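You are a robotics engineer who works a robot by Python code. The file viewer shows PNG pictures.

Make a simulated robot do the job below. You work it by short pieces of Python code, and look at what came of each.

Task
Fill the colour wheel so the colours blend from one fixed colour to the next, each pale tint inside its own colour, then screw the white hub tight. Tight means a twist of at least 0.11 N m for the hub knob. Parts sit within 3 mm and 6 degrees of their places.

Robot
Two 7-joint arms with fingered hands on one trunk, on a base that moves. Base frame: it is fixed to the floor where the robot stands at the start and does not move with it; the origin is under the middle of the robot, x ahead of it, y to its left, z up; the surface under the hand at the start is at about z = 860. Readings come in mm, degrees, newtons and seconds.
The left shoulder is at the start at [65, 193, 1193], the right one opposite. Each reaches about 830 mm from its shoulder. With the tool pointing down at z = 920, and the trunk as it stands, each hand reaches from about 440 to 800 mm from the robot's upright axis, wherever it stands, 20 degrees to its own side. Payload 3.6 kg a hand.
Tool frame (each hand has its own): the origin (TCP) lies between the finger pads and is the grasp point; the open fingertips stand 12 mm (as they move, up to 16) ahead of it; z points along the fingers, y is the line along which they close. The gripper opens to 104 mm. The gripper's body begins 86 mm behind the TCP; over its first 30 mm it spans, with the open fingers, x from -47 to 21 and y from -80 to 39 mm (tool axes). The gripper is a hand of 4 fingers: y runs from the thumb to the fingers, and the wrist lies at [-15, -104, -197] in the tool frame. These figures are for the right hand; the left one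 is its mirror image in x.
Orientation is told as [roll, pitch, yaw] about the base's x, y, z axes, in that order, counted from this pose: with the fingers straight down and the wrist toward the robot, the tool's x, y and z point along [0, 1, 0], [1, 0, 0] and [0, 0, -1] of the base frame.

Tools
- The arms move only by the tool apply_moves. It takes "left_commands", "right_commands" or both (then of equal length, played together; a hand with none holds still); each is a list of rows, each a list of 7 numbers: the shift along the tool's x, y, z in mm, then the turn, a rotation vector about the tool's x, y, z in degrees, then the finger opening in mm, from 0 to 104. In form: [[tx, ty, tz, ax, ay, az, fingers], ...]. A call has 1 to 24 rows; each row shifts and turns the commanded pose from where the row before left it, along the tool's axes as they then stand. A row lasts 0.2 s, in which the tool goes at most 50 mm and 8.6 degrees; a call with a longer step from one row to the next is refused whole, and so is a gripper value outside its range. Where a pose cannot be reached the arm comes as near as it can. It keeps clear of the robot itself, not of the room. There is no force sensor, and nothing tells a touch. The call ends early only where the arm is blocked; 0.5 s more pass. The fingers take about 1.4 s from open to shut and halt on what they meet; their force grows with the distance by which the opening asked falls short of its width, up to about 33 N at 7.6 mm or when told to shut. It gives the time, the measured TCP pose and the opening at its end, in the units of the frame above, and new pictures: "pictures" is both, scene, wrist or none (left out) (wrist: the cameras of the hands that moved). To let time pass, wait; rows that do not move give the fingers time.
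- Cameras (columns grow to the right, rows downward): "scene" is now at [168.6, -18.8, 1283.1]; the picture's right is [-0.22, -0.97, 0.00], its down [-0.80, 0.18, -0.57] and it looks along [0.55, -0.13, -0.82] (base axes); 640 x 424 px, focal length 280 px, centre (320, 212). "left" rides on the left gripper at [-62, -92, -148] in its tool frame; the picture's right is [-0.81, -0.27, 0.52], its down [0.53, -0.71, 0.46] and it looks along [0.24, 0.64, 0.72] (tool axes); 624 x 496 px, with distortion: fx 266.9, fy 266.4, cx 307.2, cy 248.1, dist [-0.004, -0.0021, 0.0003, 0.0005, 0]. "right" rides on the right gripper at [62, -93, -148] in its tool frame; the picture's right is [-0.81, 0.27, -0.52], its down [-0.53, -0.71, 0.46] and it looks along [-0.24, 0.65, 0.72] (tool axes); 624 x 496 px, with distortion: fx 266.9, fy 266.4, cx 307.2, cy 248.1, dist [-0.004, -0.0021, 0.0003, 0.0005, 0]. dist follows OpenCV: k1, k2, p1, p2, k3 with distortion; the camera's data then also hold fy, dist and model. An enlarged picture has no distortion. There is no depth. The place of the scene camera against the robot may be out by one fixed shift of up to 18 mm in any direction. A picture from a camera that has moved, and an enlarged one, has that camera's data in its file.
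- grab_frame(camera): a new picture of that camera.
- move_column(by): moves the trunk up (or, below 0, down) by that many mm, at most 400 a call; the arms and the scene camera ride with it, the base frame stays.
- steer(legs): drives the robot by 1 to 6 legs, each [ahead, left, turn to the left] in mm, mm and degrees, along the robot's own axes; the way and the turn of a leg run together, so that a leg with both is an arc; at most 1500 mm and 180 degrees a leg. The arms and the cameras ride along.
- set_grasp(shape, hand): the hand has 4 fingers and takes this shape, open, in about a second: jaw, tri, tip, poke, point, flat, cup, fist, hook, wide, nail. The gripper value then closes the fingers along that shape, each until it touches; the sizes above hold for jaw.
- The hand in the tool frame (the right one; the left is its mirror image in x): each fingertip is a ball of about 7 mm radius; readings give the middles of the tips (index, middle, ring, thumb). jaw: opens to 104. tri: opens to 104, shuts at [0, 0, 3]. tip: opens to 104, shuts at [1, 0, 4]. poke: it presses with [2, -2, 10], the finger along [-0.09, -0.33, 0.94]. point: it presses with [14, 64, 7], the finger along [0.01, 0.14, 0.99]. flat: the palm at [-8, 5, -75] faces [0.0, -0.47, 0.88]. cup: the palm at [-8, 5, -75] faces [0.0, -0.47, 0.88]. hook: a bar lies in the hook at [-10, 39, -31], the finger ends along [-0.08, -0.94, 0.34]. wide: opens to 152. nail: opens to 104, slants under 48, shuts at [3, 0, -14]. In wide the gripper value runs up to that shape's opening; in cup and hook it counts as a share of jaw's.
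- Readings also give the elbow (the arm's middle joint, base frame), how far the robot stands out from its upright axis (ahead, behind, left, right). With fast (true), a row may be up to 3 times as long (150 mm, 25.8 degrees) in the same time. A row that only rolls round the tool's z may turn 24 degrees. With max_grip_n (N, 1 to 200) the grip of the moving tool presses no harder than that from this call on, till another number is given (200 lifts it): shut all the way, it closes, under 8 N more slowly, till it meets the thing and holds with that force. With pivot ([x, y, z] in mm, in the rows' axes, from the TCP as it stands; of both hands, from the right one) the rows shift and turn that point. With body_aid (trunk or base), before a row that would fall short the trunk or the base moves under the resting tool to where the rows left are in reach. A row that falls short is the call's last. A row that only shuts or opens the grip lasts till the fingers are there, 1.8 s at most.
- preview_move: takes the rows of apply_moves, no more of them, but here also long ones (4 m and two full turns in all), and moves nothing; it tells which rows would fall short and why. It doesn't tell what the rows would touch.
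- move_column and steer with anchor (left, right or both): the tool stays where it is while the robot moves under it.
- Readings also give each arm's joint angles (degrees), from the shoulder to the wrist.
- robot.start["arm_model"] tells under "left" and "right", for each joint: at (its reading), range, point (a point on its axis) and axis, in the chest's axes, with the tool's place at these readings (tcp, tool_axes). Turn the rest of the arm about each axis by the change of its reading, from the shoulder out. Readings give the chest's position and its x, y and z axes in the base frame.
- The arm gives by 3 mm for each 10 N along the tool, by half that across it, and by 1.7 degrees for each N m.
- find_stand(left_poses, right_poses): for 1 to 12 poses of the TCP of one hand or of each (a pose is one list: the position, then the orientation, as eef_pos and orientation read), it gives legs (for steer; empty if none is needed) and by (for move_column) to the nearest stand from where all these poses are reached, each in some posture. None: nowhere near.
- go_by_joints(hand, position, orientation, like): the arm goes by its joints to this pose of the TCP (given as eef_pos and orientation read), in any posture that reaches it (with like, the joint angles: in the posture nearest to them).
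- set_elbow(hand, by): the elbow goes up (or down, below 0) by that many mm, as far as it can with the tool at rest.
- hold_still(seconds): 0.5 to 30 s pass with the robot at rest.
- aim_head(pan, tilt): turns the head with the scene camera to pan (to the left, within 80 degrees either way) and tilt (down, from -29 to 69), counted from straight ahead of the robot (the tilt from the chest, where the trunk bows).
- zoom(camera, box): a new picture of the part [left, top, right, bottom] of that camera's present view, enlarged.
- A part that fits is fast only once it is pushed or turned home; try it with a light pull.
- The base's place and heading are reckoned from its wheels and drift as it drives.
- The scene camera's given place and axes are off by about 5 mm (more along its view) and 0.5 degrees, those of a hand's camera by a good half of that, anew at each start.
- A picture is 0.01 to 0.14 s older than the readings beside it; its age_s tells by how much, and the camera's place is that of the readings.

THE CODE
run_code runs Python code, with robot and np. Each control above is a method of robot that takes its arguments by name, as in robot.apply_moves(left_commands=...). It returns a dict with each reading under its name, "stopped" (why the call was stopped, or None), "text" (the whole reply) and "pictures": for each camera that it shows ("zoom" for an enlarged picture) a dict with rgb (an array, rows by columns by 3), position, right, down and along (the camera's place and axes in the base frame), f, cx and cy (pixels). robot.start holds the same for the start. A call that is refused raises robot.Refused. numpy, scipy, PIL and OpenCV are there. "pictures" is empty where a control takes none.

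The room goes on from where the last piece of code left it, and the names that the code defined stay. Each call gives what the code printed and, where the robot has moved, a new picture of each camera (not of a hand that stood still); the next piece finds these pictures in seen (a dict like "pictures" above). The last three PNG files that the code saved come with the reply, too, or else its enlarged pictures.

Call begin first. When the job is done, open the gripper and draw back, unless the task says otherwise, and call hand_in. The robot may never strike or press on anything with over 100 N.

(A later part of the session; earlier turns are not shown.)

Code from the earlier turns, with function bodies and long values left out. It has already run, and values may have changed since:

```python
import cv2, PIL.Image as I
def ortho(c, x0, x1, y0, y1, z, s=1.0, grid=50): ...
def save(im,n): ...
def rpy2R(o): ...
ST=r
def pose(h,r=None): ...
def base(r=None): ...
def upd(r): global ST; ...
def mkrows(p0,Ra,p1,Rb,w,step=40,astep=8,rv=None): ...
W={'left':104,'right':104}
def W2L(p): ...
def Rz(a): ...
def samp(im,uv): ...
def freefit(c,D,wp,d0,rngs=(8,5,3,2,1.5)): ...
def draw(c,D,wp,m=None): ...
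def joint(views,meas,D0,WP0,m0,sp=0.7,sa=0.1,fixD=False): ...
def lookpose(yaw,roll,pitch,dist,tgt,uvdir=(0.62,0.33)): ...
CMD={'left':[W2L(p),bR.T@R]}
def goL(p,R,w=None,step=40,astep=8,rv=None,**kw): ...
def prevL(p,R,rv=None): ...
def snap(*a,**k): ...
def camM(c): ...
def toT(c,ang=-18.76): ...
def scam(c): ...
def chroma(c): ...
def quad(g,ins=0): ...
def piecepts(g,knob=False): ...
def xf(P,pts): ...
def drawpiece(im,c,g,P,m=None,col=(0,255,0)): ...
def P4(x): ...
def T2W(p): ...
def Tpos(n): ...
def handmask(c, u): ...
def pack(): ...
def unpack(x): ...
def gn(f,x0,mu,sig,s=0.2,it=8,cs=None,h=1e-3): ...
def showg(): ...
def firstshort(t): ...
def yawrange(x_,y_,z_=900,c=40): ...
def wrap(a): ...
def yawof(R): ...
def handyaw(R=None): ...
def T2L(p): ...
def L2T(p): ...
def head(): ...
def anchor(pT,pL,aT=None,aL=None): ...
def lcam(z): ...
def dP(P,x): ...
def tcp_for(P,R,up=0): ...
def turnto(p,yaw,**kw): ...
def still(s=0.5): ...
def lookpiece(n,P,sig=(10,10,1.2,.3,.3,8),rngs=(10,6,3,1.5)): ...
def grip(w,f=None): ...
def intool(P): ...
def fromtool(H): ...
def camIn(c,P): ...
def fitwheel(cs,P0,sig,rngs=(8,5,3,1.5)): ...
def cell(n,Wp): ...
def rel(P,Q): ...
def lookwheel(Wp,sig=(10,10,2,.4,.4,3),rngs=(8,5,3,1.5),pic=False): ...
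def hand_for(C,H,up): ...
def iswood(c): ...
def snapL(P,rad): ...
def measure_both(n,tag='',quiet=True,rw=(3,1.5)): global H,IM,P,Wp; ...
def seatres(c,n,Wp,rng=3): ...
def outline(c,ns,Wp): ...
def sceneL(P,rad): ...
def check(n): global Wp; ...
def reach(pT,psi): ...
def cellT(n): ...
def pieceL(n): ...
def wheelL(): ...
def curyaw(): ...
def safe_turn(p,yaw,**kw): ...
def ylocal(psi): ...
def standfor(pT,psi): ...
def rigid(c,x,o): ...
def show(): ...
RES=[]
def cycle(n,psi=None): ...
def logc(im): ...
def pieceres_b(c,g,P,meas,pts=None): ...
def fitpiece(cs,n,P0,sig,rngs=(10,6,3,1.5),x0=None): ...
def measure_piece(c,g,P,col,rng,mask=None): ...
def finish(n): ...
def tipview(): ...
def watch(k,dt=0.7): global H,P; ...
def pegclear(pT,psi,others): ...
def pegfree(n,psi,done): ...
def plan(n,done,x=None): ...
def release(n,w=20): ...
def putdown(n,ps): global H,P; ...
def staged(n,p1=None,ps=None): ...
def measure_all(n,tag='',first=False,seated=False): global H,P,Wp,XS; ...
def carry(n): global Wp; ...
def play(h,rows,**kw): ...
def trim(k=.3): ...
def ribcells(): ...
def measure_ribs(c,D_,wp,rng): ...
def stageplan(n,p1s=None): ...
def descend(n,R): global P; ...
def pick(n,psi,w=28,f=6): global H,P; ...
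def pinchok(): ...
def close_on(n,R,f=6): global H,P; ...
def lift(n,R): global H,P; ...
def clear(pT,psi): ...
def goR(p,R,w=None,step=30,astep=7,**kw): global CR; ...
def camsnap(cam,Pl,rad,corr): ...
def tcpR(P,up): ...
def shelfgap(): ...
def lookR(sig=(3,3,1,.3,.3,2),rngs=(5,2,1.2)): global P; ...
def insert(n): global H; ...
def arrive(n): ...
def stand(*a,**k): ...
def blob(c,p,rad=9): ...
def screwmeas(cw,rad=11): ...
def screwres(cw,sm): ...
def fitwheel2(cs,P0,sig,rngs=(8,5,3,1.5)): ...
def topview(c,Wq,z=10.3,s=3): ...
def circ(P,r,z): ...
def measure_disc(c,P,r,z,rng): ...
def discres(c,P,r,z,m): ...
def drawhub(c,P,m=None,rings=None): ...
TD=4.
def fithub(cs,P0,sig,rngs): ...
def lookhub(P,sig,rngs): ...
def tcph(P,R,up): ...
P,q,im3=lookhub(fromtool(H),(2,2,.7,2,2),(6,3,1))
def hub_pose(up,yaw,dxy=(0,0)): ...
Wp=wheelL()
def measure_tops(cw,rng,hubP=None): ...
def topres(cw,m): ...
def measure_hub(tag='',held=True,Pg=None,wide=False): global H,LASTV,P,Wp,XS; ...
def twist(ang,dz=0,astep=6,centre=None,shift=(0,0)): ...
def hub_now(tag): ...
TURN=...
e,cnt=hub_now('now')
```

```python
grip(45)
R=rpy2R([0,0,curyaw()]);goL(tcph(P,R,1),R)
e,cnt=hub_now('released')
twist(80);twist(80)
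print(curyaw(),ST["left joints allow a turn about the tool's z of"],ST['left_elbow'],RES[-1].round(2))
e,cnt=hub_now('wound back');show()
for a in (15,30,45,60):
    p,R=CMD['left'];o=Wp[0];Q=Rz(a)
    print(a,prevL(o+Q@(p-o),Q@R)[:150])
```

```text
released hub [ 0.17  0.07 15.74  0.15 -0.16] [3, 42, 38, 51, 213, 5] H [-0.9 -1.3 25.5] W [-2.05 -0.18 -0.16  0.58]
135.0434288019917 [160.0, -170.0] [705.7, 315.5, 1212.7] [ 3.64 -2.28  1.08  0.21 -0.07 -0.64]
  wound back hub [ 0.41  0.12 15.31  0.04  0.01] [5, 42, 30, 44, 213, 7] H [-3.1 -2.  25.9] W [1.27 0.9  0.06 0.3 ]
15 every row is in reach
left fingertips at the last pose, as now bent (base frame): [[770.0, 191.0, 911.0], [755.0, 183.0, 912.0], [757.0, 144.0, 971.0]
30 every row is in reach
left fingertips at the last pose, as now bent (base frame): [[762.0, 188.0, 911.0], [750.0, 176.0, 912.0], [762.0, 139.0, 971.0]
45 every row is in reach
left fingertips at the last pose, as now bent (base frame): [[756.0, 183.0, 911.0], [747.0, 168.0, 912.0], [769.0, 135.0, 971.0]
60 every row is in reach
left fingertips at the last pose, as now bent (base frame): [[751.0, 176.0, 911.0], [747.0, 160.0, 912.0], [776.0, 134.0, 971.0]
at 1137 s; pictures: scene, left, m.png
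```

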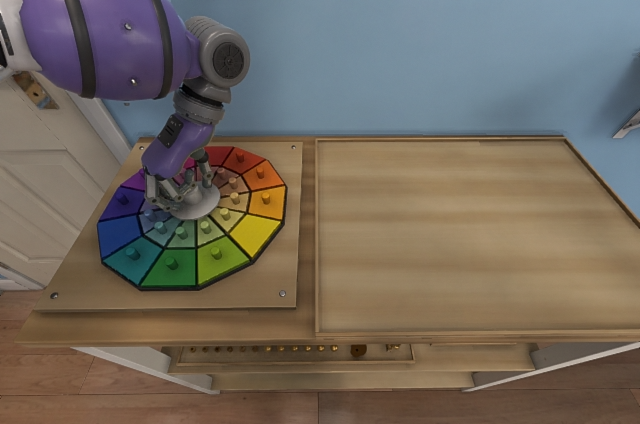

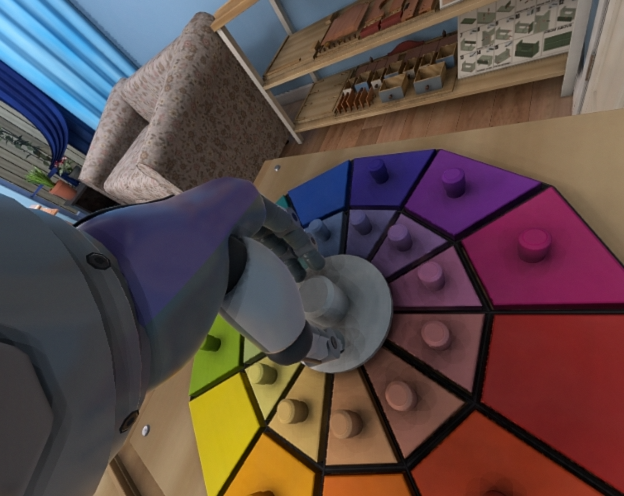

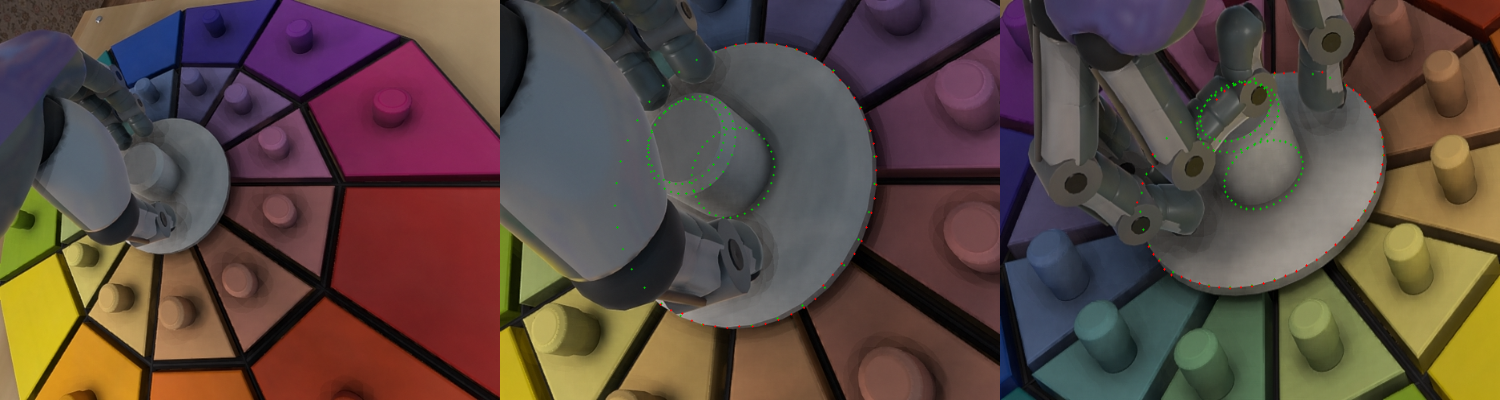

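```python
print(np.array(RES[-10:]).round(1))
def centre_hand(tgt=(0.4,-1.5,24.5)):
    Hn=intool(P)[0];p,R=CMD['left'];d=R@(Hn-np.array(tgt))
    d=np.clip(d,-5,5);goL(p+d,R);return d
P=(Wp[0]+Wp[1]@[0,0,15.6],Wp[1])
print(centre_hand())
e,cnt=hub_now('centred')
grip(0,7)
print(ST['left_width'],ST['left_fingertips'])
e,cnt=hub_now('gripped');show()
```

```text
[[ 2.1 -3.1  3.2 -0.1 -0.4 -0.3]
 [ 2.  -3.3  2.7 -0.  -0.2 -0.1]
 [ 3.  -3.   1.  -0.4 -0.3 -0.4]
 [ 0.7 -1.8  1.3 -0.1 -0.4 -0.2]
 [-0.3 -4.5  1.4 -0.2 -0.6 -0.6]
 [-1.8 -3.1  0.4 -0.1 -0.1 -0.3]
 [ 1.4 -3.2  1.9 -0.2 -0.2 -0.4]
 [ 1.7 -3.7  1.   0.1 -0.6 -0.3]
 [ 2.9 -3.6  1.6 -0.1 -0.5 -0.3]
 [ 3.6 -2.3  1.1  0.2 -0.1 -0.6]]
[ 2.45  2.01 -1.12]
  centred hub [ 0.37  0.07 15.38  0.05 -0.07] [5, 42, 28, 45, 211, 6] H [-1.  -2.  24.8] W [ 1.03  0.56 -0.09  0.18]
25.6 [[-8.9, 16.8, 4.2], [8.1, 17.9, 3.0], [25.3, -7.3, -55.6], [-0.2, -22.5, 3.5]]
  gripped hub [ 0.27 -0.01 15.37 -0.13  0.08] [5, 42, 29, 50, 214, 7] H [-0.3 -2.4 24.6] W [-0.22 -0.7   0.22  0.01]
at 1139 s; pictures: scene, left, m.png
```

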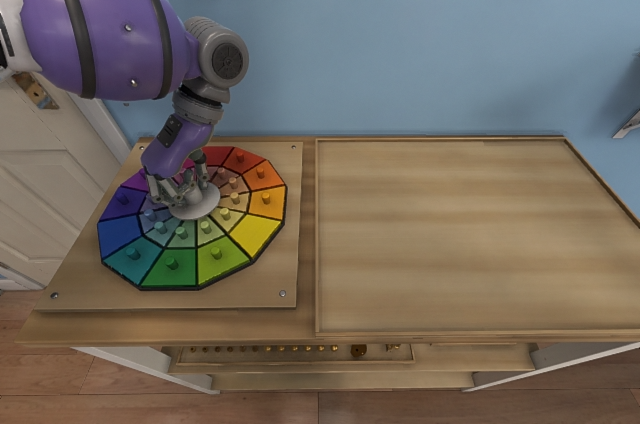

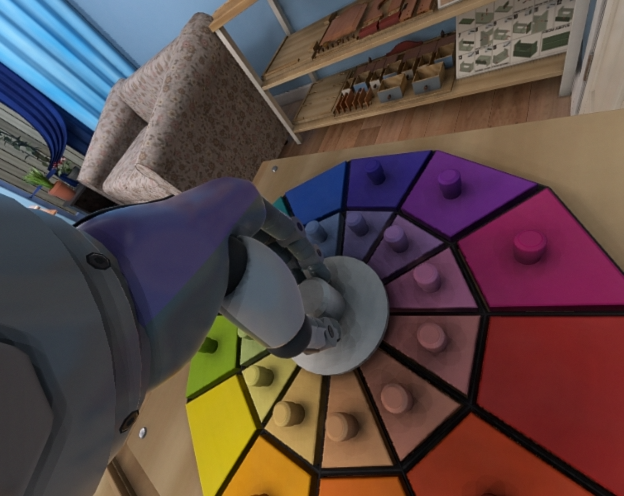

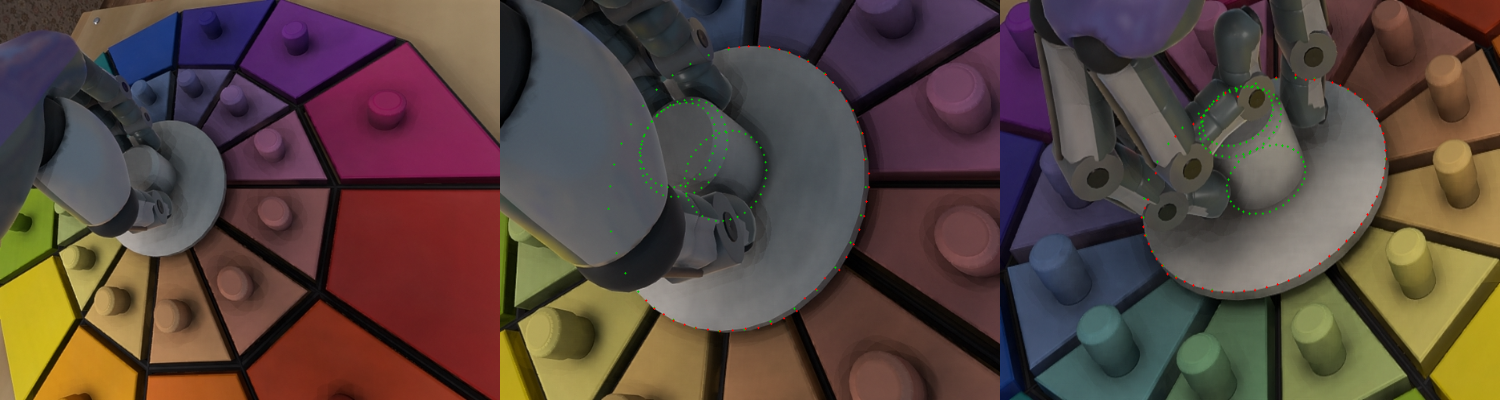

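```python
def tw(ang,dz=0,astep=6):
    p,R=CMD['left'];return twist(ang,dz=dz,astep=astep,centre=p+R@np.array([0.1,-2.2,24.5]))
VIEWS=[]
VIEWS.append((TURN,curyaw(),LASTV,P))
for k in range(4):
    tw(-40,dz=-0.15);TURN+=40
    e,cnt=hub_now(f'T{TURN} yaw {curyaw():.0f}');print('   ',ST['left_width'],ST['left_fingertips'],RES[-1].round(1))
    VIEWS.append((TURN,curyaw(),LASTV,P))
show()
```

```text
T185 yaw 95 hub [ 0.02 -0.02 15.63  0.14 -0.03] [7, 42, 34, 51, 210, 6] H [ 0.5 -2.3 24.1] W [-0.52 -0.27  0.1  -1.56]
    24.3 [[-9.1, 15.3, 4.1], [8.7, 16.7, 2.5], [25.8, -3.9, -65.5], [-0.2, -22.5, 3.5]] [ 2.5 -4.8  0.8 -0.2 -0.2 -0.3]
  T225 yaw 55 hub [ 0.09  0.21 14.17  1.17 -3.03] [3, 42, 27, 41, 220, 4] H [ 0.5 -3.  25.7] W [-0.46 -0.49 -0.34  1.42]
    23.2 [[-9.7, 14.7, 4.0], [8.7, 16.7, 2.5], [25.8, -3.9, -65.5], [-0.2, -22.5, 3.5]] [ 1.  -4.   1.3  0.  -0.5 -0.6]
  T265 yaw 15 hub [ 0.25  0.15 15.15  0.07 -0.07] [5, 42, 38, 58, 213, 3] H [-0.2 -2.6 25.3] W [ 0.39  0.07 -0.68 -0.78]
    22.2 [[-9.4, 15.9, 4.2], [7.8, 17.4, 3.5], [25.8, -3.9, -65.5], [-0.2, -22.5, 3.5]] [ 0.8 -3.1  2.7  0.2 -0.3 -0.5]
  T305 yaw -25 hub [ 0.18  0.01 15.14  0.17 -0.1 ] [2, 42, 38, 55, 211, 5] H [-1.7 -2.6 24.7] W [-0.78 -0.89  0.45  0.41]
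    24.4 [[-9.5, 17.3, 3.7], [9.4, 16.9, 3.8], [25.8, -3.9, -65.5], [-0.2, -22.5, 3.5]] [ 0.6 -1.5  2.3  0.2 -0.3 -0.3]
at 1146 s; pictures: scene, left, m.png
```

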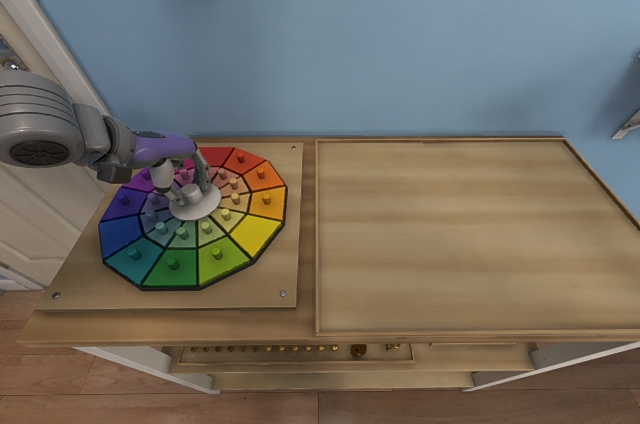

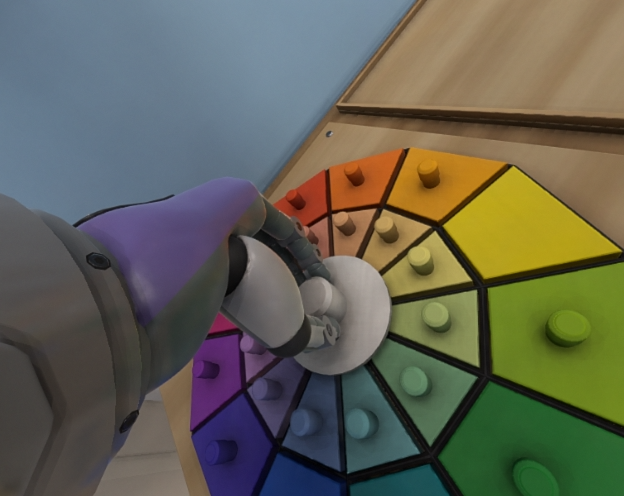

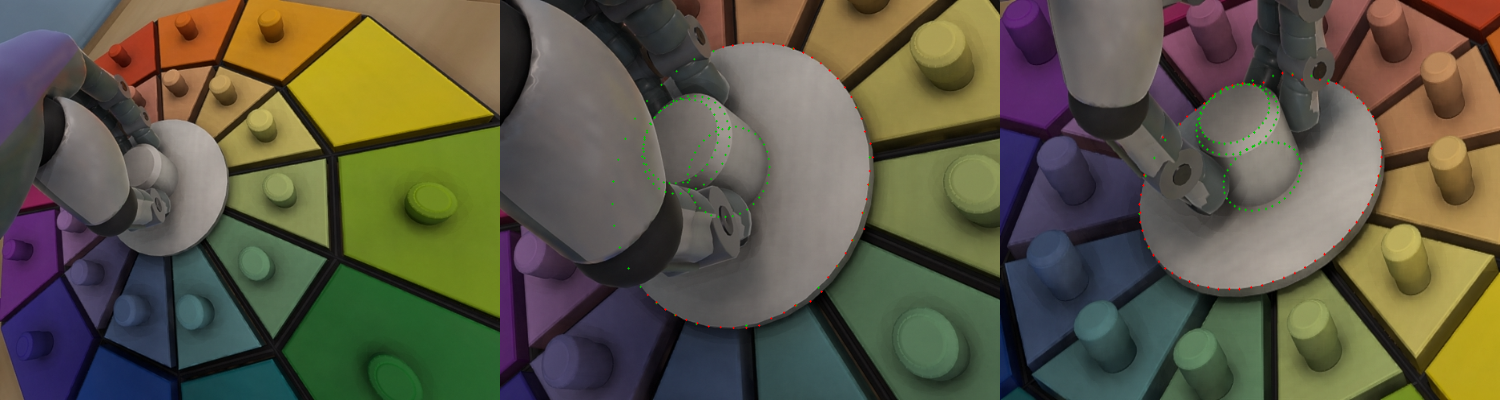

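```python
def windback(to=135):
    grip(45)
    a=to-curyaw();tw(a/2,astep=8);tw(a/2,astep=8)
    global e
    e,cnt=hub_now('back')
    R=rpy2R([0,0,curyaw()]);p,R0=CMD['left']
    centre_hand((0.2,-1.8,24.5))
def stroke(f=7,ang=160):
    global TURN,e
    windback();grip(0,f)
    tw(-ang/2,dz=-0.3);tw(-ang/2,dz=-0.3);TURN+=ang
    e,cnt=hub_now(f'T{TURN} yaw {curyaw():.0f}');print('   ',ST['left_width'],ST['left_fingertips'],RES[-1].round(1))
    VIEWS.append((TURN,curyaw(),LASTV,P))
stroke();stroke();show()
```

```text
  back hub [ 0.04  0.04 14.95 -0.19  0.25] [5, 42, 32, 42, 214, 7] H [ 0.7 -1.6 25.6] W [ 0.41  1.33 -0.66  0.13]
  T465 yaw -25 hub [ 0.11 -0.08 14.71  0.02 -0.  ] [4, 42, 41, 52, 210, 5] H [-0.8 -3.3 24.6] W [-1.07 -0.3  -0.42 -0.74]
    22.2 [[-9.9, 15.1, 3.6], [9.5, 16.6, 3.3], [25.4, -3.5, -65.5], [2.2, -23.0, 2.9]] [ 1.9 -2.   2.6 -0.2 -0.4 -0.2]
  back hub [ 0.11  0.03 14.54 -0.05 -0.03] [5, 42, 31, 45, 210, 7] H [ 0.7 -2.5 24.7] W [ 1.17 -0.47  0.07  1.09]
  T625 yaw -25 hub [ 0.18  0.   14.17  0.07 -0.05] [4, 42, 40, 52, 212, 4] H [-0.  -3.4 24.3] W [-0.83  0.21 -0.01 -0.5 ]
    21.8 [[-9.4, 15.0, 3.8], [9.7, 15.9, 4.4], [25.9, -4.4, -65.6], [-0.3, -22.9, 2.6]] [ 0.5 -3.1  2.3  0.  -0.2 -0.2]
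at 1175 s; pictures: scene, m.png
```

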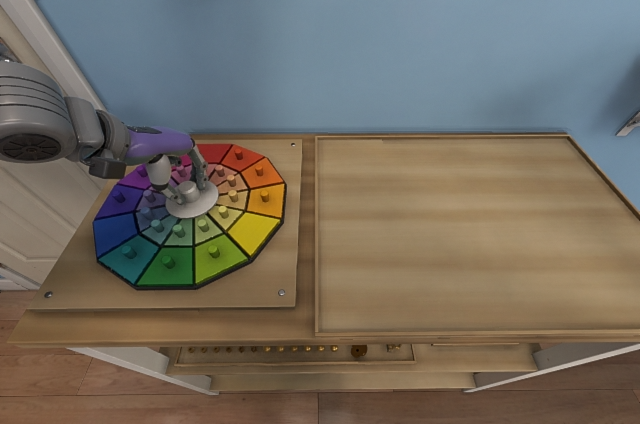

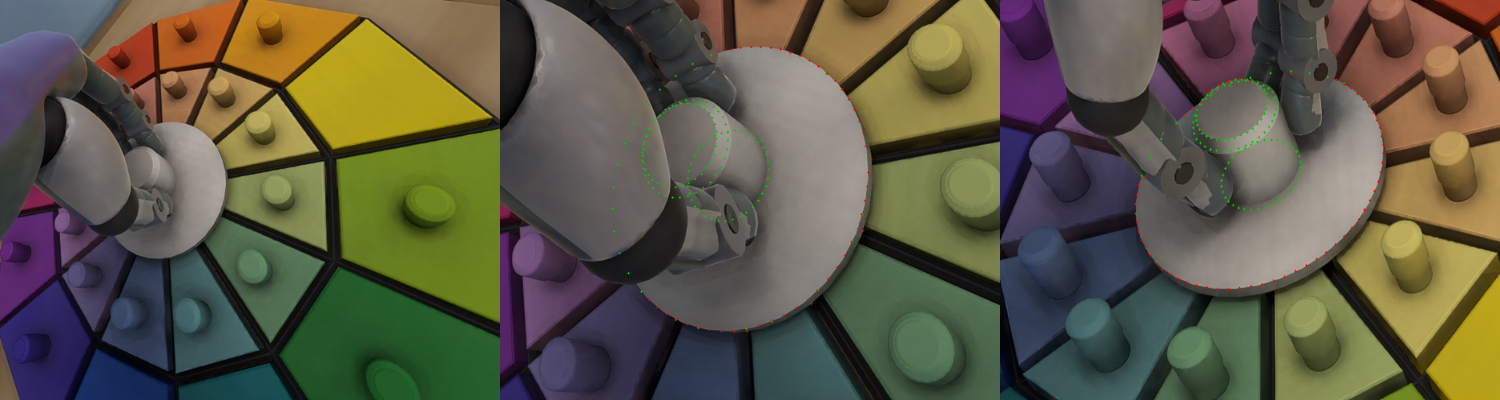

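```python
from scipy import ndimage as ndi
def disc_img(c,P,s=4):
    im=ortho(camIn(c,(P[0],Wp[1])),-48,48,-48,48,TD,s,grid=0).astype(float)
    g=im.mean(2);sat=(im.max(2)-im.min(2))/(im.max(2)+1)
    yy,xx=np.mgrid[:g.shape[0],:g.shape[1]];r=np.hypot(yy-g.shape[0]/2+.5,xx-g.shape[1]/2+.5)/s
    lg=np.log(g+5);gr=ndi.gaussian_gradient_magnitude(lg,1.5)
    m=(r<41.5)&(r>16)&~ndi.binary_dilation(gr>.012,iterations=5)
    hp=ndi.gaussian_filter(lg*m,1.2)/(ndi.gaussian_filter(m*1.,1.2)+1e-6)-ndi.gaussian_filter(lg*m,8)/(ndi.gaussian_filter(m*1.,8)+1e-6)
    return im.astype(np.uint8),hp*m,m
rows=[]
for j in (0,1):
    row=[]
    for t,y,v,Pq in [VIEWS[i] for i in (0,4,5,6)]:
        im,hp,m=disc_img(v[j],Pq);row.append(np.clip(128+hp*6000,0,255).astype(np.uint8))
    rows.append(np.hstack(row))
save(np.dstack([np.vstack(rows)]*3),'g.png')
```

```text
at 1175 s; pictures: g.png
```

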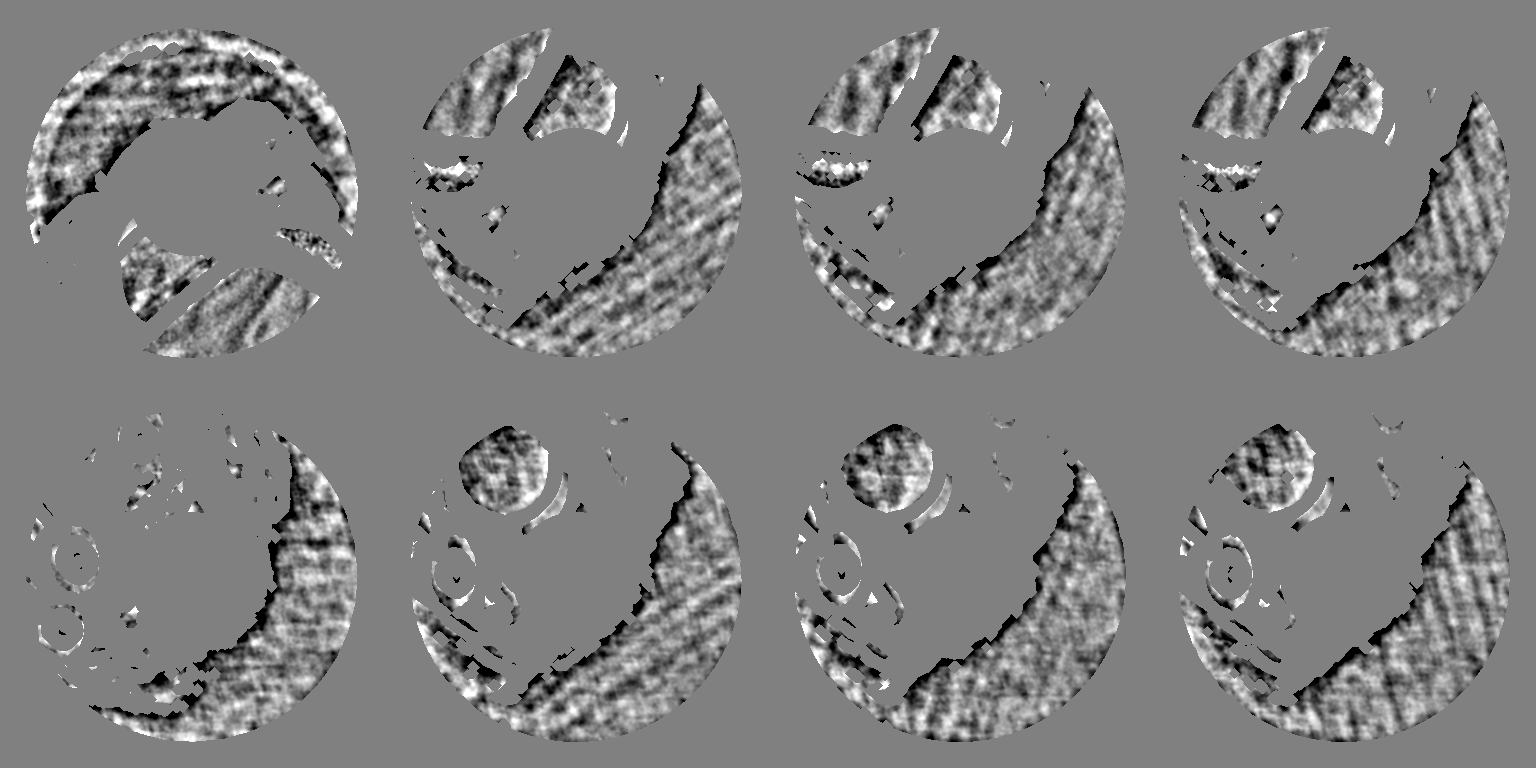

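```python
def grain(v,Pq,s=4):
    """direction of the disc's grain, degrees (mod 180, counter-clockwise from the picture's right)"""
    A=np.arange(0,180,1.);sc=np.zeros(len(A))
    for j in (0,1):
        im,hp,m=disc_img(v[j],Pq,s)
        m2=ndi.binary_erosion(m,iterations=5);l,n=ndi.label(m2)
        if not n: continue
        m2=l==(1+np.argmax(np.bincount(l.ravel())[1:]))
        yy,xx=np.nonzero(m2);val=np.clip(hp[m2],-.02,.02);val=val-val.mean()
        for i,a in enumerate(np.radians(A)):
            t=xx*np.sin(a)+yy*np.cos(a);t=np.int32(t-t.min()+.5)
            S=np.bincount(t,val);N=np.bincount(t)
            S=ndi.gaussian_filter1d(S,1)-ndi.gaussian_filter1d(S,6)
            sc[i]+=(S**2/(N+15)).sum()
    sc=ndi.gaussian_filter1d(sc,1.5,mode='wrap');i=np.argmax(sc)
    return A[i],round(sc[i]/np.median(sc),1)
for t,y,v,Pq in VIEWS: print(t,round(y),grain(v,Pq))
for k in range(3):
    stroke();print('   grain',grain(LASTV,P))
show()
```

```text
145 135 (np.float64(1.0), np.float64(2.7))
185 95 (np.float64(146.0), np.float64(2.3))
225 55 (np.float64(113.0), np.float64(4.5))
265 15 (np.float64(73.0), np.float64(4.8))
305 -25 (np.float64(34.0), np.float64(6.5))
465 -25 (np.float64(70.0), np.float64(3.9))
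625 -25 (np.float64(104.0), np.float64(6.5))
  back hub [ 0.05 -0.04 14.17 -0.22 -0.02] [5, 42, 33, 45, 213, 5] H [ 0.5 -0.9 24.7] W [ 0.06  0.31 -0.43  0.05]
  T785 yaw -25 hub [ 0.12 -0.04 13.7   0.08 -0.05] [3, 42, 39, 53, 212, 5] H [-0.3 -2.7 24.8] W [-0.25 -0.3  -0.38 -0.47]
    21.9 [[-8.8, 16.5, 3.3], [9.4, 17.6, 4.9], [24.8, -4.0, -65.5], [0.3, -22.1, 2.8]] [ 1.7 -1.2  2.3 -0.1 -0.3 -0.1]
   grain (np.float64(126.0), np.float64(5.6))
  back hub [ 0.13  0.05 13.69  0.08 -0.23] [5, 42, 38, 47, 212, 3] H [ 0.6 -3.5 25.8] W [ 1.07 -1.32 -1.   -0.06]
  T945 yaw -25 hub [ 0.14 -0.01 13.07  0.06 -0.06] [4, 42, 42, 53, 210, 5] H [-0.3 -2.6 24.3] W [-0.14 -0.31  0.23 -0.33]
    21.1 [[-9.4, 15.0, 4.2], [8.5, 16.5, 4.0], [24.9, -3.8, -64.9], [-0.8, -22.0, 3.7]] [-0.2 -1.3  4.2  0.1 -0.6  0.3]
   grain (np.float64(151.0), np.float64(3.6))
  back hub [ 0.02 -0.03 13.18 -0.16 -0.07] [5, 42, 37, 47, 213, 4] H [ 1.1 -2.5 25.3] W [ 0.15 -0.75 -1.08  1.17]
  T1105 yaw -25 hub [ 0.18  0.02 12.4   0.05 -0.03] [3, 42, 41, 53, 213, 3] H [-0.4 -2.9 24.6] W [-0.62 -0.36  0.08 -1.03]
    22.9 [[-9.4, 14.6, 4.4], [9.5, 16.9, 4.5], [25.5, -4.4, -65.7], [-1.0, -21.5, 2.9]] [ 1.  -0.3  5.7  0.3 -0.3  0. ]
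   grain (np.float64(173.0), np.float64(6.5))
at 1220 s; pictures: scene, m.png
```

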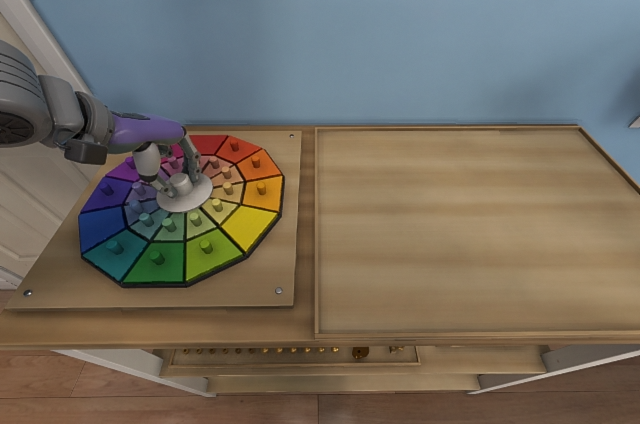

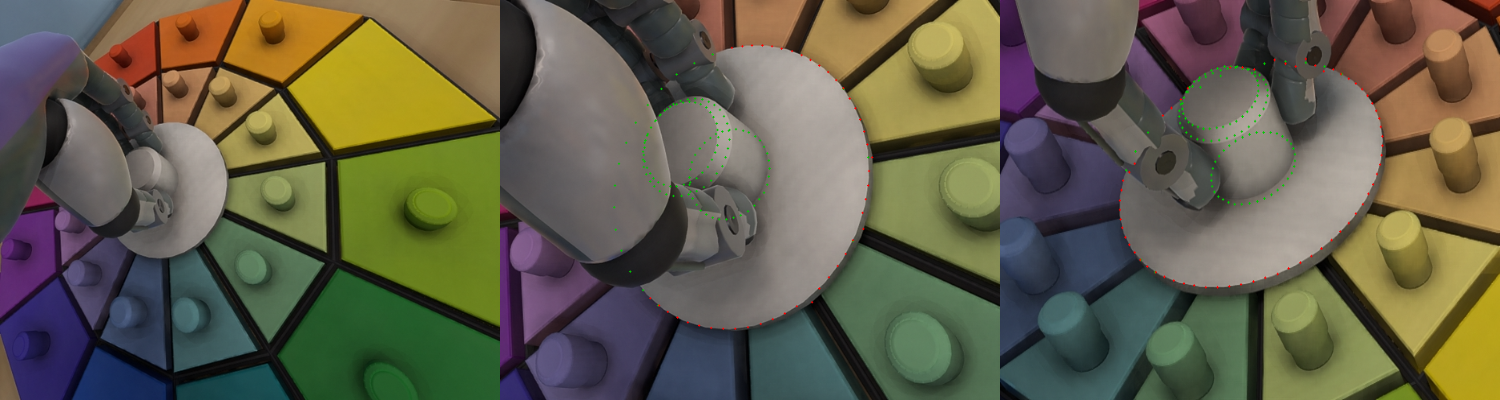

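```python
grip(45)
print(ST['text'])
print(np.array(RES[-14:]).round(1))
```

```text
clock: 1221.8
left_eef_pos: [781.5, 159.0, 911.7]
left_orientation: [0.2, -0.2, -55.6]
left_width: 44.1
left_shape: tri
left_fingertips: [[-9.0, 30.3, 4.9], [9.2, 29.2, 4.1], [24.7, -6.7, -57.0], [-0.4, -30.5, 3.6]]
left_joint angles: [141.2, 64.7, -127.0, 119.7, -115.8, 39.9, -137.5]
left_elbow: [668.0, 521.9, 1201.8]
right_eef_pos: [196.4, -322.0, 1130.9]
right_orientation: [0.2, 0.0, -76.4]
right_width: 27.2
right_shape: tri
right_fingertips: [[7.4, 22.1, 4.4], [-8.1, 21.1, 3.7], [-24.9, -7.2, -56.8], [0.0, -21.4, 3.3]]
right_joint angles: [132.1, 119.0, -57.9, 129.0, -97.8, 105.0, -132.9]
right_elbow: [-51.8, -143.3, 1144.5]
left joints allow a turn about the tool's z of: [10.0, -330.0]
trunk travel left (down, up): [-393.0, 144.0]
robot x, y, heading: [242.4, 235.2, -30.8]
stands out: [568.0, 260.0, 539.0, 558.0]
chest position: [288.9, 208.1, 1167.8]
chest axes: [[0.7523, -0.4488, -0.4823], [0.5123, 0.8588, 0.0], [0.4142, -0.2471, 0.876]]
head pan, tilt: [0.0, 51.9]
[[ 2.2 -1.5  3.3 -0.3 -0.3  0. ]
 [ 2.   0.7  4.   0.1 -0.4  0.2]
 [ 1.7 -0.8  2.6  0.1 -0.4  0.2]
 [ 1.8 -0.5  2.5  0.1 -0.4  0.2]
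 [ 2.5 -1.   3.4  0.1 -0.2 -0. ]
 [-0.2 -1.3  4.2  0.1 -0.6  0.3]
 [ 3.4 -0.   3.6  0.1 -0.6  0.3]
 [ 2.2 -0.2  3.8 -0.2 -0.2  0. ]
 [ 3.2  0.2  4.2  0.3 -0.3  0.1]
 [ 2.7 -0.1  2.9  0.3 -0.3  0.1]
 [ 2.8 -0.   3.   0.3 -0.3  0. ]
 [ 1.4 -0.6  3.8 -0.  -0.2 -0.1]
 [ 1.  -0.3  5.7  0.3 -0.3  0. ]
 [ 3.5  0.9  6.2  0.1 -0.3  0.2]]
at 1222 s; pictures: scene, left
```

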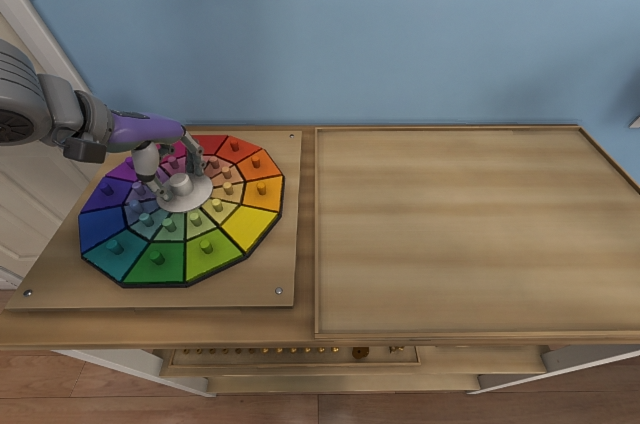

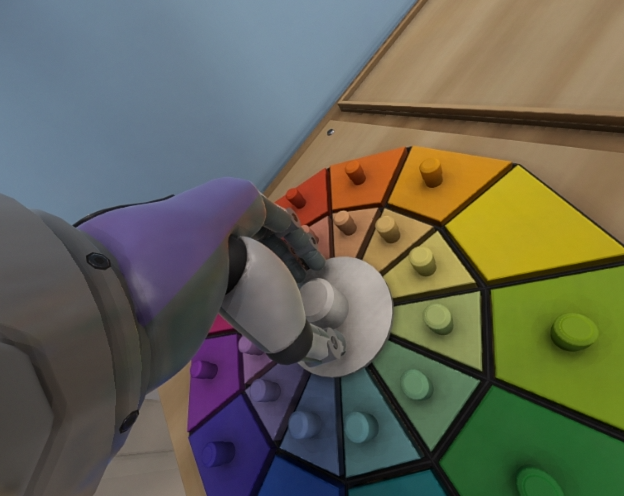

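```python
def resync():
    pm,Rm=pose('left');bp,bR,ba=base();CMD['left']=[W2L(pm),bR.T@Rm];RES.clear()
resync()
p,R=CMD['left'];goL(p+[0,0,15],R)
r=upd(robot.move_column(by=35));print(r['stopped'],ST['chest position'],ST['left_eef_pos'])
still(1.0);resync()
R=rpy2R([0,0,curyaw()]);goL(CMD['left'][0],R)
tw(65,astep=8);tw(65,astep=8)
e,cnt=hub_now('above');show();print(curyaw(),RES[-1].round(1),ST['chest position'])
```

```text
None [281.0, 213.0, 1205.8] [781.7, 159.6, 960.1]
  above hub [-0.05 -0.06 12.64 -0.02  0.  ] [7, 42, 55, 68, 234, 4] H [-0.4 -2.9 73.2] W [5.22 0.7  6.03 0.46]
105.09999999999998 [-1.2 -0.4 -0.3  0.2  0.1  0. ] [282.4, 211.3, 1201.6]
at 1229 s; pictures: scene, right, left, m.png
```

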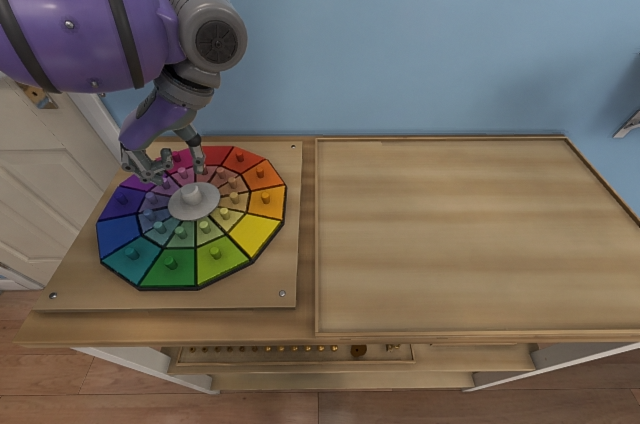

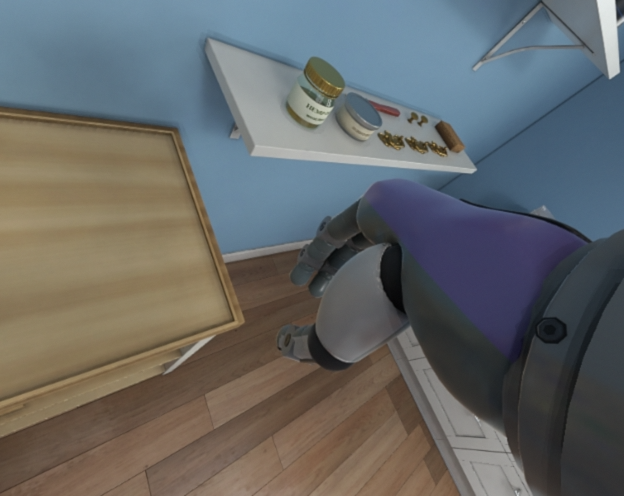

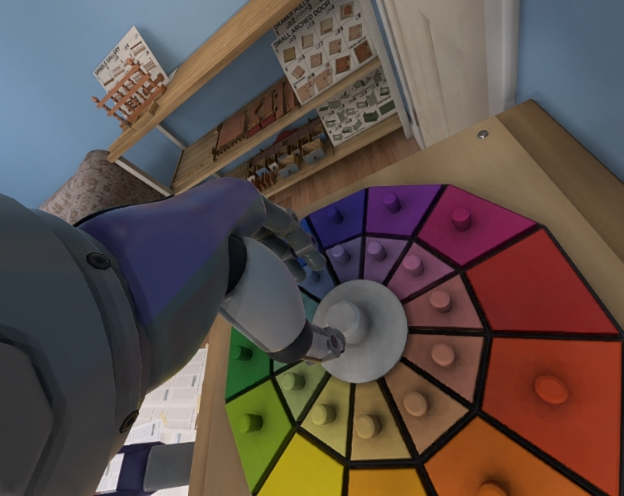

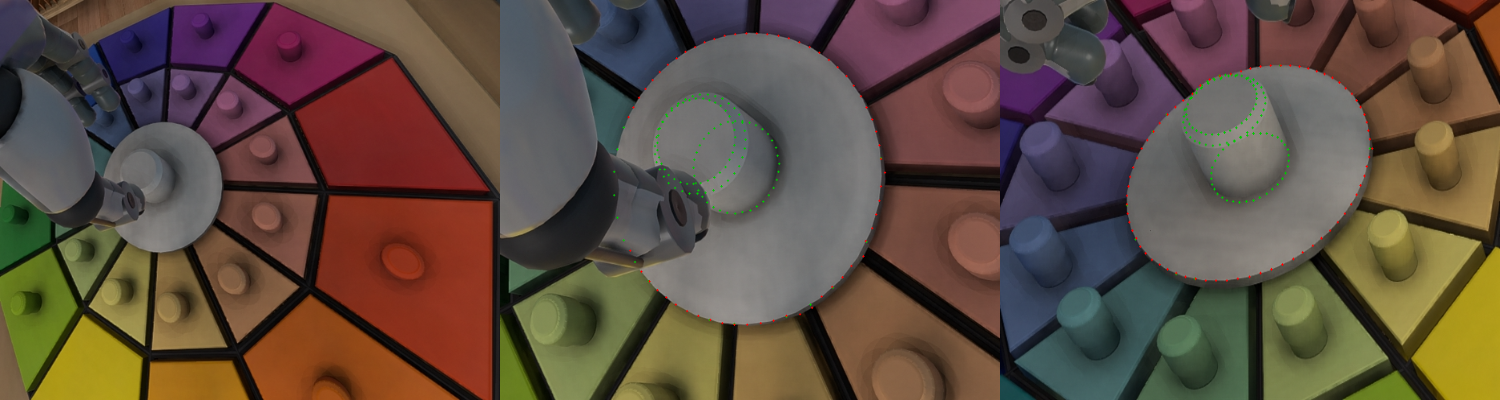

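```python
print(grain(LASTV,P))
p,R=CMD['left'];Hn=intool(P)[0];goL(p+R@(Hn-np.array([.2,-1.8,42])),R,step=15)
e,cnt=hub_now('lower');Hn=intool(P)[0];p,R=CMD['left'];goL(p+R@(Hn-np.array([.2,-1.8,24.5])),R,step=8)
e,cnt=hub_now('at');centre_hand((.2,-1.8,24.5))
grip(0,7)
def step_turn(a,dz=0):
    global TURN,e
    if a: tw(-a,dz=dz);TURN+=a
    e,cnt=hub_now(f'T{TURN} yaw {curyaw():.0f}');g=grain(LASTV,P)
    print('     grain',g[0],g[1],'w',ST['left_width'],ST['left_fingertips'][:2],ST['left_fingertips'][3],RES[-1].round(1))
    VIEWS.append((TURN,curyaw(),LASTV,P))
step_turn(0)
for k in range(3): step_turn(40,-.13)
show()
```

```text
(np.float64(173.0), np.float64(4.9))
  lower hub [ 0.02 -0.03 12.66  0.01 -0.08] [6, 42, 44, 62, 212, 4] H [ 0.  -1.6 42.2] W [ 0.05  0.21 -0.23  0.09]
  at hub [-0.03 -0.01 12.66  0.07 -0.03] [5, 42, 41, 52, 208, 5] H [-0.2 -3.5 24.7] W [ 0.94 -1.56 -0.19  0.01]
  T1105 yaw 105 hub [-0.   -0.01 12.61  0.01 -0.06] [5, 42, 43, 56, 210, 6] H [ 0.4 -1.3 24.2] W [-0.36  0.39  0.33  0.02]
     grain 172.0 3.2 w 23.8 [[-8.6, 17.2, 4.3], [9.0, 19.0, 3.8]] [-0.2, -21.5, 2.7] [-2.8 -0.  -1.8  0.1  0.2 -0.1]
  T1145 yaw 65 hub [ 0.13  0.12 12.45  0.05 -0.08] [7, 42, 39, 61, 203, 4] H [ 2.7 -2.1 24.7] W [-1.88  0.32 -0.41 -0.32]
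     grain 164.0 3.3 w 22.1 [[-8.3, 15.0, 4.0], [8.4, 17.9, 4.4]] [-3.2, -19.4, 4.1] [-1.  -0.2  0.1  0.1  0.   0.3]
  T1185 yaw 25 hub [ 0.22  0.11 12.35  0.    0.01] [3, 42, 41, 62, 215, 4] H [ 3.3 -2.8 25.8] W [ 0.29  1.46 -1.12 -0.27]
     grain 162.0 4.1 w 21.9 [[-8.9, 14.0, 4.3], [9.5, 16.9, 2.7]] [-0.9, -21.9, 3.3] [-3.  -1.5  1.6  0.   0.1  0.1]
  T1225 yaw -15 hub [ 0.17  0.01 12.55  0.09 -0.09] [5, 42, 42, 54, 210, 5] H [ 1.8 -3.6 25.4] W [ 1.05 -0.45  0.    0.46]
     grain 160.0 7.2 w 22.6 [[-9.8, 14.1, 2.5], [7.4, 17.1, 2.5]] [0.6, -22.9, 2.9] [-3.6 -1.5  1.4 -0.1  0.1  0.1]
at 1239 s; pictures: scene, left, m.png
```

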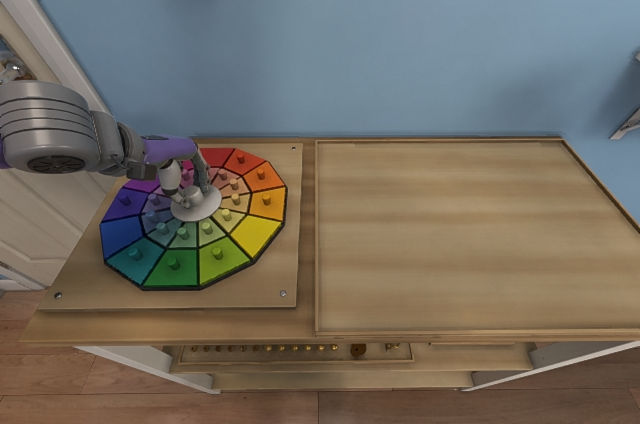

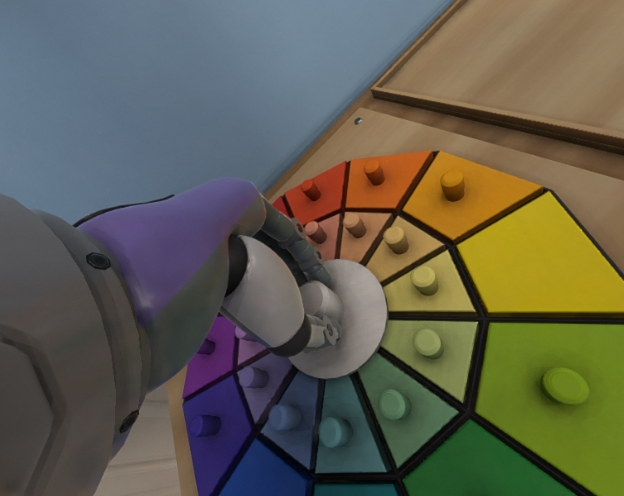

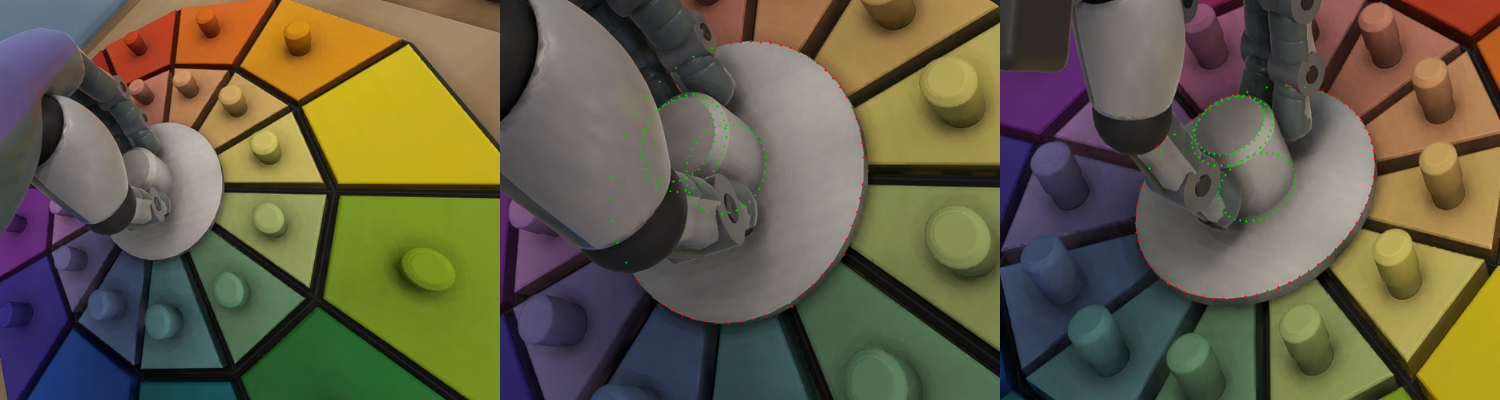

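```python
def rot_between(v1,P1,v2,P2,rng=30):
    """clockwise turn of the disc from view 1 to view 2, by matching the grain"""
    out=[]
    for j in (0,1):
        a=disc_img(v1[j],P1);b=disc_img(v2[j],P2)
        def big(m):
            m2=ndi.binary_erosion(m,iterations=6);l,n=ndi.label(m2);return l==(1+np.argmax(np.bincount(l.ravel())[1:]))
        ma,mb=big(a[2]),big(b[2]);ha,hb=np.clip(a[1],-.02,.02),np.clip(b[1],-.02,.02)
        n=ha.shape[0];c=((n-1)/2,(n-1)/2);best=[]
        for t in np.arange(-6,rng,.25):
            M=cv2.getRotationMatrix2D(c,-t,1);w=cv2.warpAffine(ha,M,(n,n));wm=cv2.warpAffine(ma*1.,M,(n,n))>.99
            k=wm&mb
            best.append((np.corrcoef(w[k],hb[k])[0,1] if k.sum()>800 else 0,t))
        out.append((float(max(best)[1]),round(float(max(best)[0]),2)))
    return out
def yawread():
    return round(float(RES[-1][5]),2)
e,cnt=hub_now('held');y1=yawread();w1=Wp[1].copy()
grip(45);e,cnt=hub_now('open');REF7=(LASTV,P);print('yaw reading',y1,yawread(),grain(*REF7))
tw(35,astep=8);e,cnt=hub_now('back');centre_hand((.2,-1.8,24.5));e,cnt=hub_now('centred');print(rot_between(*REF7,LASTV,P),yawread())
grip(0,13)
for k in range(4):
    step_turn(10 if k else 0);print('     turned',rot_between(*REF7,LASTV,P),yawread())
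show()
```

```text
held hub [ 0.15  0.01 12.54  0.07 -0.1 ] [5, 42, 42, 53, 208, 4] H [ 1.8 -3.6 25.4] W [-0.02  0.01  0.03  0.04]
  open hub [ 0.15 -0.   12.5   0.14 -0.03] [4, 42, 41, 56, 204, 5] H [-0.6 -6.2 25.5] W [-3.08 -1.74 -0.01 -0.26]
yaw reading 0.1 0.2 (np.float64(161.0), np.float64(7.6))
  back hub [ 0.19  0.08 12.33  0.01  0.03] [4, 42, 42, 62, 211, 4] H [ 1.2 -4.9 25.1] W [ 1.14 -0.26  0.58  0.16]
  centred hub [ 0.2   0.08 12.38  0.1  -0.07] [4, 42, 39, 61, 216, 5] H [-0.1 -2.6 24.4] W [-0.65 -0.53  0.02 -0.18]
[(1.25, 0.54), (0.75, 0.38)] 0.3
  T1225 yaw 20 hub [ 0.25  0.09 12.41  0.1  -0.07] [4, 42, 40, 61, 215, 5] H [-0.  -2.8 24.3] W [-0.28 -0.03  0.1   0.03]
     grain 161.0 3.4 w 25.8 [[-8.5, 15.2, 4.0], [8.5, 17.6, 4.0]] [-0.4, -23.6, 3.1] [-1.2  1.7  0.2 -0.3  0.1  0.3]
     turned [(1.25, 0.54), (0.25, 0.48)] 0.3
  T1235 yaw 10 hub [ 0.29  0.12 12.29  0.12 -0.1 ] [3, 42, 44, 60, 204, 5] H [-1.  -2.7 24.5] W [ 0.2  -0.92 -0.09  0.05]
     grain 160.0 4.2 w 20.0 [[-8.8, 15.4, 4.2], [9.1, 15.8, 3.2]] [-2.8, -21.7, 3.5] [-1.4  2.4  0.6 -0.1  0.3  0.2]
     turned [(1.0, 0.52), (0.25, 0.47)] 0.2
  T1245 yaw 0 hub [ 0.22  0.06 12.44  0.19 -0.16] [0, 42, 42, 59, 214, 5] H [-0.4 -2.5 24.4] W [ 0.07  0.7  -0.1  -0.2 ]
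     grain 154.0 4.0 w 19.9 [[-8.8, 15.4, 4.2], [9.2, 15.7, 3.3]] [-2.1, -21.4, 3.1] [-1.9  2.   0.8  0.1  0.2  0.3]
     turned [(6.25, 0.37), (6.25, 0.41)] 0.3
  T1255 yaw -10 hub [ 0.16  0.01 12.41  0.09 -0.05] [4, 42, 41, 58, 213, 5] H [-0.2 -2.2 24.8] W [ 0.29  0.33 -0.3  -0.03]
     grain 146.0 5.7 w 20.0 [[-8.8, 15.4, 4.2], [9.2, 15.7, 3.3]] [-0.9, -21.4, 3.3] [-1.2  1.5  0.9 -0.2  0.3  0.3]
     turned [(14.5, 0.41), (15.25, 0.36)] 0.3
at 1247 s; pictures: scene, left, m.png
```

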